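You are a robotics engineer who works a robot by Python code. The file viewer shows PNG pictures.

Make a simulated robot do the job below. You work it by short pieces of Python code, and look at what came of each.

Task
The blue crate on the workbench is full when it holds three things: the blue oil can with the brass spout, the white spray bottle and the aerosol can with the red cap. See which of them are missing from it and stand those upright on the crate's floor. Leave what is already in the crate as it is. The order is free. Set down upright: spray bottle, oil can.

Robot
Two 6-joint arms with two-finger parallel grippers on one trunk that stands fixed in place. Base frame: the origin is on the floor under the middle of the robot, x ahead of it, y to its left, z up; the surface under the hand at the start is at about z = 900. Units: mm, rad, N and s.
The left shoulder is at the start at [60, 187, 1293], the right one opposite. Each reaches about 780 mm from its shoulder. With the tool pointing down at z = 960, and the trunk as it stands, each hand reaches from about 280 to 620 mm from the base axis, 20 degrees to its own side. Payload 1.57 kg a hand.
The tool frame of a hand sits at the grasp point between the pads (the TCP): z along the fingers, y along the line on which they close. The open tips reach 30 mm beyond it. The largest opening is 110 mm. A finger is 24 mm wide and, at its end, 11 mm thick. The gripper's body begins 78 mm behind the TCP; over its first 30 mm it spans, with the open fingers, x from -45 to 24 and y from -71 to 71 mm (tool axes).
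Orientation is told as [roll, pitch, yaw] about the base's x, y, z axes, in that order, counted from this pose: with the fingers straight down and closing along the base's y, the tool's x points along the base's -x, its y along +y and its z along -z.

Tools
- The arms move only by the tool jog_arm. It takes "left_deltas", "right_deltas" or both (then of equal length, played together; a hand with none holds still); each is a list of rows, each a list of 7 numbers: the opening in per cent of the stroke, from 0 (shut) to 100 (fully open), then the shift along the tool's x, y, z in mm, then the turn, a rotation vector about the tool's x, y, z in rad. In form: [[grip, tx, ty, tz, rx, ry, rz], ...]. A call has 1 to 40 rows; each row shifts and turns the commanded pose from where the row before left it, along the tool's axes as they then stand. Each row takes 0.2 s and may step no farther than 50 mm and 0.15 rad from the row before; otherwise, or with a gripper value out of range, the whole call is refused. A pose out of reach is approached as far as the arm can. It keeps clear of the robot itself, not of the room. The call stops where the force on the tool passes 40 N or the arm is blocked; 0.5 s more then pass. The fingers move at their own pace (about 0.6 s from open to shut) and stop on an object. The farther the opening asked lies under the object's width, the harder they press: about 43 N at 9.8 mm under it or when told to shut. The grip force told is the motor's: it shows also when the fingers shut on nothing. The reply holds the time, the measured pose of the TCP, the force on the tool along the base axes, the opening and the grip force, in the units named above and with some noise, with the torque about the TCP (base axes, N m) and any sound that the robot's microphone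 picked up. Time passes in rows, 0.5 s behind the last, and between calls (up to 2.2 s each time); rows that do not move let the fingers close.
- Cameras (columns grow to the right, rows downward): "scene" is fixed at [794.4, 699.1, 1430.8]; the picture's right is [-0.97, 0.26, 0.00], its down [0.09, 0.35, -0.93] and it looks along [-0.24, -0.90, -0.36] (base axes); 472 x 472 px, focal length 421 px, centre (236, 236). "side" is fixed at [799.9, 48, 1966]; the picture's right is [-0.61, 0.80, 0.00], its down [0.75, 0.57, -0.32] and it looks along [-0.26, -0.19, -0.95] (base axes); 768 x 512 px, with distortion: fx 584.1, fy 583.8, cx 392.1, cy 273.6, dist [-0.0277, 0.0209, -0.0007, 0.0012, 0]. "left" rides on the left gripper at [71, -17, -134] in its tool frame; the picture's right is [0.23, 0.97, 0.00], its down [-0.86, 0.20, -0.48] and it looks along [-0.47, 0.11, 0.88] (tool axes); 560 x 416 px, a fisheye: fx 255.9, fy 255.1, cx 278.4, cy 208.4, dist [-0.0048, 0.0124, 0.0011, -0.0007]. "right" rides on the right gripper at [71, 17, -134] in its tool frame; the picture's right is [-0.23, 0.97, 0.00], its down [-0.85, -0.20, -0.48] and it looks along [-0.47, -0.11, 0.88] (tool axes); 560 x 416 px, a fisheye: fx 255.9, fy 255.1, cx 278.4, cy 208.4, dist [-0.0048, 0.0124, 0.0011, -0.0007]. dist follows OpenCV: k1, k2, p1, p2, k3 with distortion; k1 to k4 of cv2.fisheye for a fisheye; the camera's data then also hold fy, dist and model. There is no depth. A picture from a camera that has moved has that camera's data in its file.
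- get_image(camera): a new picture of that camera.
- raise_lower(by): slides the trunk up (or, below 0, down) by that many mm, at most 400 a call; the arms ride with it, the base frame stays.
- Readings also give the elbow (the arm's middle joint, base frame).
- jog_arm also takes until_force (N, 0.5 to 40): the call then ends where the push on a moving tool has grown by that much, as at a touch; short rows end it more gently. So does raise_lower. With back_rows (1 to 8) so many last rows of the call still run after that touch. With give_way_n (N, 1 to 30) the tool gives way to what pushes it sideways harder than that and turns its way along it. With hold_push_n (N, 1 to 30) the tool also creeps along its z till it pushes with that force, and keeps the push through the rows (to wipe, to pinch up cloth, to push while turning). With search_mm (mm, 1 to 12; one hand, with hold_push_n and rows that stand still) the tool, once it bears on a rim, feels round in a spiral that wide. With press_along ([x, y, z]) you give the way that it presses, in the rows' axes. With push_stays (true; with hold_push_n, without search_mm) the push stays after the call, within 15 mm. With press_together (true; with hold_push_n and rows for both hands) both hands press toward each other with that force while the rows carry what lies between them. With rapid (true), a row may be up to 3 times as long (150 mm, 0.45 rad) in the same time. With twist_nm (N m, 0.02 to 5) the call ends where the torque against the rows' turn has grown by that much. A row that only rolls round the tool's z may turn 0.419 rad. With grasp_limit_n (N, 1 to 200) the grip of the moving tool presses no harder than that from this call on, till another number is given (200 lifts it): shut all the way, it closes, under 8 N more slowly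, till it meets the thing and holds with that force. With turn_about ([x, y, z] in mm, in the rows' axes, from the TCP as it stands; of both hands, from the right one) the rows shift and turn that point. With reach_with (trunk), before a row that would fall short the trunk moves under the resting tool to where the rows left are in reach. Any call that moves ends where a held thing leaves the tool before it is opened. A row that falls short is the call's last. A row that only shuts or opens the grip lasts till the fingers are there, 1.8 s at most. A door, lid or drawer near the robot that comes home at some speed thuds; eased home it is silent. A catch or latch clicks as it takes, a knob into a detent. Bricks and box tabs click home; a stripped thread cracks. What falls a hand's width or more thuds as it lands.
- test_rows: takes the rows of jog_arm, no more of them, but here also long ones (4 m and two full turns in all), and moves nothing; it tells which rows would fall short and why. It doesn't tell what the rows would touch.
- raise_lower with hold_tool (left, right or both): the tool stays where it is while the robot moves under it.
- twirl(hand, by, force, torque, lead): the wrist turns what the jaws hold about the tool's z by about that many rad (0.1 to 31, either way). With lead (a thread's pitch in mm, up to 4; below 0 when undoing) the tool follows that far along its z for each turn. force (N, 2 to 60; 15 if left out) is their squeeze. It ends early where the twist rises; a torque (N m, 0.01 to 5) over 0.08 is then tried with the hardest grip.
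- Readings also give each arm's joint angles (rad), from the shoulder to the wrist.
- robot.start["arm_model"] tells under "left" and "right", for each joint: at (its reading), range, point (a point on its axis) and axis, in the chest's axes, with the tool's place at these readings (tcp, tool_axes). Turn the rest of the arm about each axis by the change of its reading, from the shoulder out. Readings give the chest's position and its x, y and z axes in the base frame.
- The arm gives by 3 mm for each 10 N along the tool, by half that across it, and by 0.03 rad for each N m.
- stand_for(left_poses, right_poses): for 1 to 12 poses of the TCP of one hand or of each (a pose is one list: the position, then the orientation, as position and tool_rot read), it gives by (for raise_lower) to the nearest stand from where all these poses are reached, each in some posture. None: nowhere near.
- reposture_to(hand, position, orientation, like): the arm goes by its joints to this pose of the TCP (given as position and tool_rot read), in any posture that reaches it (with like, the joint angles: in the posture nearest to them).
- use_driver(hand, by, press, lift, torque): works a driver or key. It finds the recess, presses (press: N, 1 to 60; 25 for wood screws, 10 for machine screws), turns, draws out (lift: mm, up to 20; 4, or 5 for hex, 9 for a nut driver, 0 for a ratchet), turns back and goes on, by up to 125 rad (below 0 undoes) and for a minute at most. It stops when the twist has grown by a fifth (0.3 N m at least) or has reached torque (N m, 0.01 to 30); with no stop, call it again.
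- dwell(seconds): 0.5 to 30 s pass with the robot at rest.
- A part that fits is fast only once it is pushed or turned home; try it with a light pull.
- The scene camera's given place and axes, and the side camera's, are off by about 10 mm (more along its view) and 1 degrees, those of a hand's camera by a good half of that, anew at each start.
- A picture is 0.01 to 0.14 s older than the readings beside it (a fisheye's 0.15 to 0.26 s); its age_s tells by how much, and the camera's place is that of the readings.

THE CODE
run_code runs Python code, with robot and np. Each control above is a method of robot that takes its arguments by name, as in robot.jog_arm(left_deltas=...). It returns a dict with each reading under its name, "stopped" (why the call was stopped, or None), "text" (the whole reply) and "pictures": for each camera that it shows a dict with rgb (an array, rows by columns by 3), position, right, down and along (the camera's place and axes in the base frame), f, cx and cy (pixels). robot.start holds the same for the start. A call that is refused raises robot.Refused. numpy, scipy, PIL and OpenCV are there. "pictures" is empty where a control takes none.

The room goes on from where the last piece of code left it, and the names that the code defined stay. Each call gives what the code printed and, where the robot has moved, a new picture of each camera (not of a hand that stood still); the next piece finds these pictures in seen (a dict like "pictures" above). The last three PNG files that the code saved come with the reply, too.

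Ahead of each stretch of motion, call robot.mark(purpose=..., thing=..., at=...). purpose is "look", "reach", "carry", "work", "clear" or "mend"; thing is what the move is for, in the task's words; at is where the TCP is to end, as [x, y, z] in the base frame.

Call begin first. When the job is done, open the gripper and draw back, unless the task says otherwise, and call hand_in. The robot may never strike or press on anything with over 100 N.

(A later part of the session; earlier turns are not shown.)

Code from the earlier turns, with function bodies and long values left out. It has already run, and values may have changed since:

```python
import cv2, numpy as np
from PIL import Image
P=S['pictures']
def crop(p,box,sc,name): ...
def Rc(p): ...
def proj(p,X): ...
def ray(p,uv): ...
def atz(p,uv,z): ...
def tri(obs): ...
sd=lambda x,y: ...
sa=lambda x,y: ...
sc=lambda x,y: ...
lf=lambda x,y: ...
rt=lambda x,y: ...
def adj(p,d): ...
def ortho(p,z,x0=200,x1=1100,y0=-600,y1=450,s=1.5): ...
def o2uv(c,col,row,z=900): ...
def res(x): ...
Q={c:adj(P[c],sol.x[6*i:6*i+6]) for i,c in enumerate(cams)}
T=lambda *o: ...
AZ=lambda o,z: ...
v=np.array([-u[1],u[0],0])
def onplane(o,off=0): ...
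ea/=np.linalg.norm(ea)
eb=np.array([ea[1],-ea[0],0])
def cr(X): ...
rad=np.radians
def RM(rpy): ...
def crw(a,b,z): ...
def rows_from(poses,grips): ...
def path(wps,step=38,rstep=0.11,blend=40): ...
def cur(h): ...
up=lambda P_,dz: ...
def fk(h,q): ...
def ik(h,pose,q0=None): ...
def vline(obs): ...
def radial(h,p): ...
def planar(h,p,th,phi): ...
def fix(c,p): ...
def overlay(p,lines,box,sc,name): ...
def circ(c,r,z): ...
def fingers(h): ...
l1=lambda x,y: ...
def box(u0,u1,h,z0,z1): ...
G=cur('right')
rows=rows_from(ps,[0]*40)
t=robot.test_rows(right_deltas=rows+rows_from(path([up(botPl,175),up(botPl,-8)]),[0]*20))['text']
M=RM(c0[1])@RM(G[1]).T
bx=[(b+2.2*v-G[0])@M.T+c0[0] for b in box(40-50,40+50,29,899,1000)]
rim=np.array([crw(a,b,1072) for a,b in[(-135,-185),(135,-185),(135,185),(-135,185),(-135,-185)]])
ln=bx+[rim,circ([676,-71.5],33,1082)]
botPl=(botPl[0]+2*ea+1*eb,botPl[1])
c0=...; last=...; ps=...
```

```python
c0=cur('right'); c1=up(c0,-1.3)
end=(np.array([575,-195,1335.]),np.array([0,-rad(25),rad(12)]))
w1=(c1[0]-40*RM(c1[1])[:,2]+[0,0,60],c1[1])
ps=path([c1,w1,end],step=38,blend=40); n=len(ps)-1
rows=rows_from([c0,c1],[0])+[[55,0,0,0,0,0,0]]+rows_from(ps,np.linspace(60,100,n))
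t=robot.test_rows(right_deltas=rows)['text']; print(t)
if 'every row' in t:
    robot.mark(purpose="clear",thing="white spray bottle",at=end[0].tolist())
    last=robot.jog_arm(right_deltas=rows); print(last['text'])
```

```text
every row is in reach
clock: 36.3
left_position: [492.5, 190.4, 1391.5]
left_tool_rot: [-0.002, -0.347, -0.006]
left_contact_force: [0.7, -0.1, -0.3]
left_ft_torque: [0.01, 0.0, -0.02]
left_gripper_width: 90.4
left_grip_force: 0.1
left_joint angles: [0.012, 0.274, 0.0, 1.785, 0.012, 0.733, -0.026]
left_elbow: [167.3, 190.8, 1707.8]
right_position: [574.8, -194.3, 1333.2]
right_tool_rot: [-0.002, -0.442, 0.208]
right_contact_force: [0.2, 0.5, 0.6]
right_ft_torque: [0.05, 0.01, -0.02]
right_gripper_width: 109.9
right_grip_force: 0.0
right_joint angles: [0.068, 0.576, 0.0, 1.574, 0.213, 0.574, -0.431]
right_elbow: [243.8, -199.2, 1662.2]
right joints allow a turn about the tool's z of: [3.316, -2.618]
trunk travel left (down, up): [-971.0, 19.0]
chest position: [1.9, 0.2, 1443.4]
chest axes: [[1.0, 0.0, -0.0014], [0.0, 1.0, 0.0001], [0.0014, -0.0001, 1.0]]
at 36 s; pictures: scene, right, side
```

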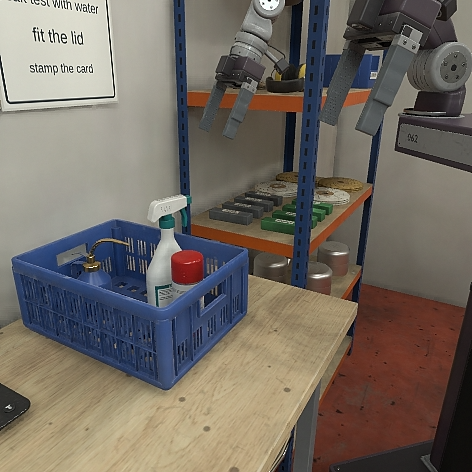

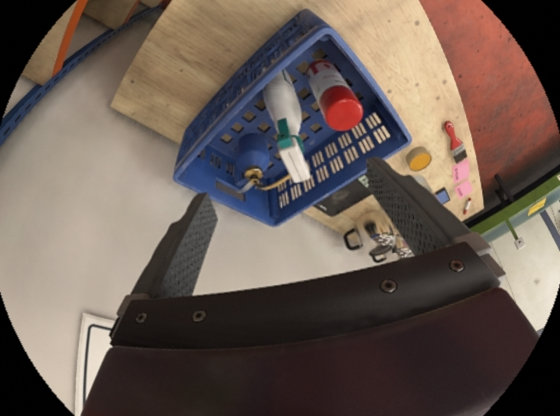

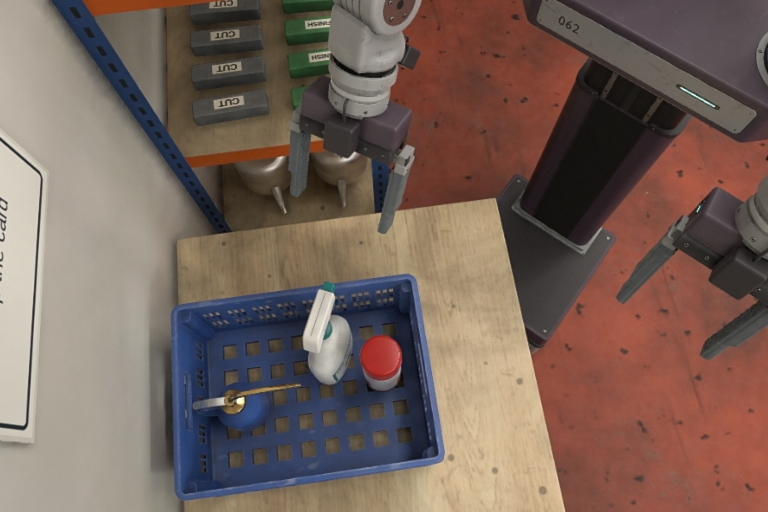

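```python
o=[]
for c,b in(('side',(160,240,460,510)),('scene',(0,150,300,420))):
    A=P[c]['rgb'][b[1]:b[3],b[0]:b[2]].astype(int); B=seen[c]['rgb'][b[1]:b[3],b[0]:b[2]].astype(int)
    o.append(np.hstack([B,np.clip(abs(A-B)*3,0,255)]))
Image.fromarray(np.vstack(o).astype(np.uint8)).resize((1320,1188),Image.BICUBIC).save('a.png')
```

```text
at 36 s; pictures: a.png
```

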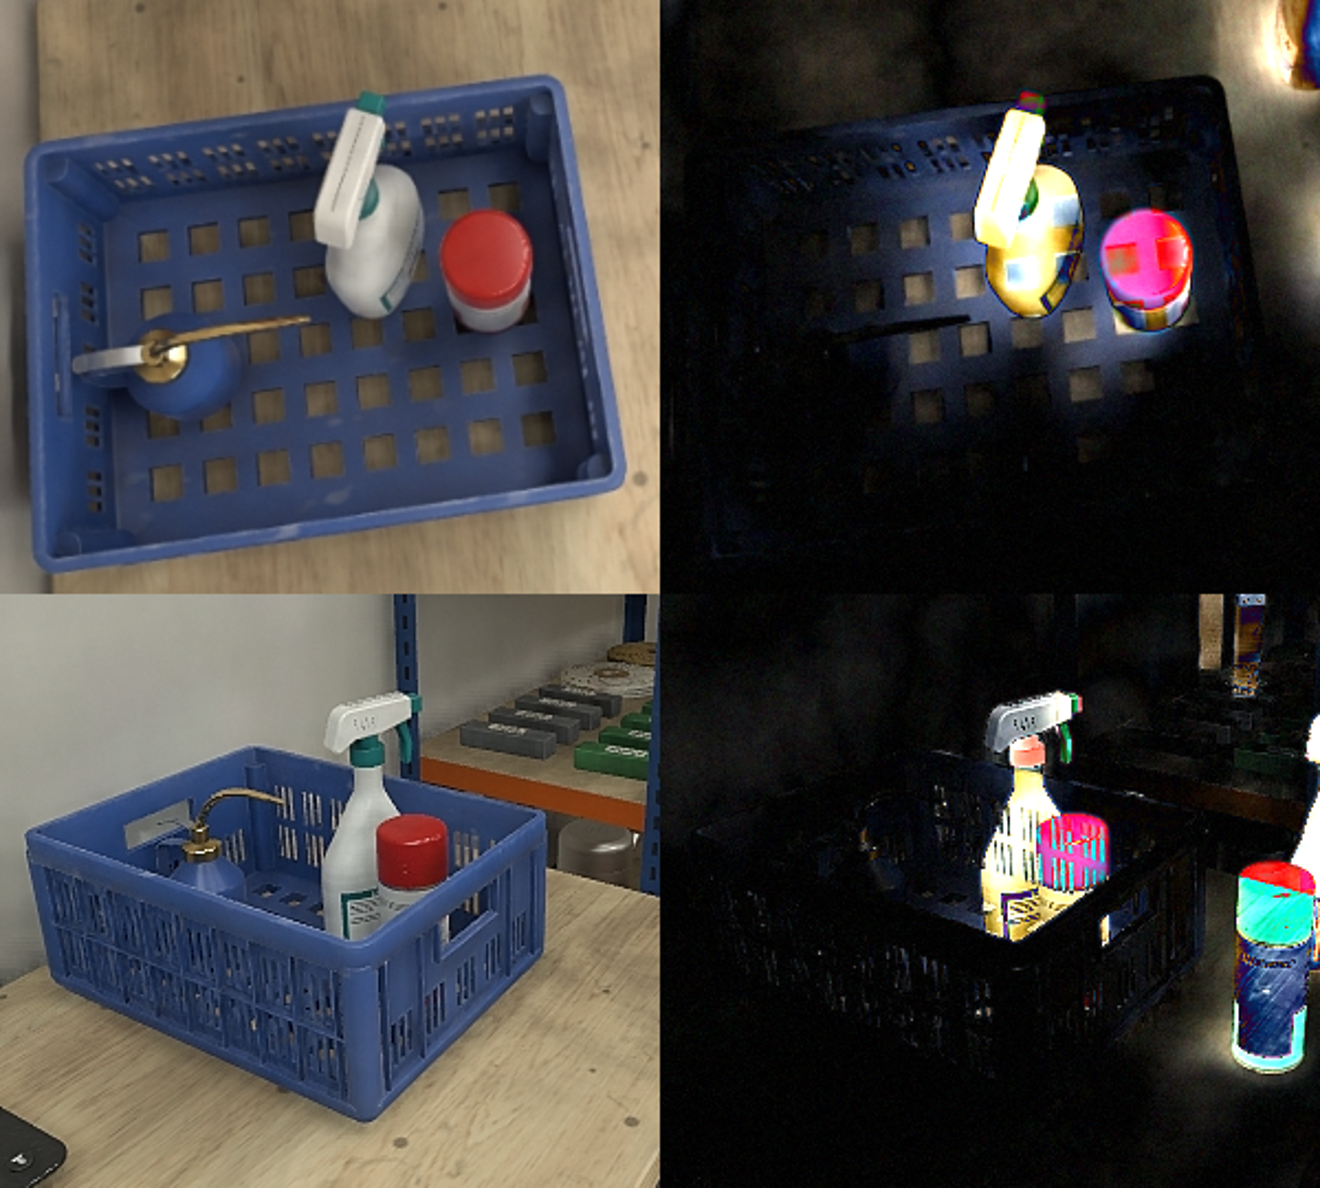

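Request:
hand_in()

```text
Handed in.
```

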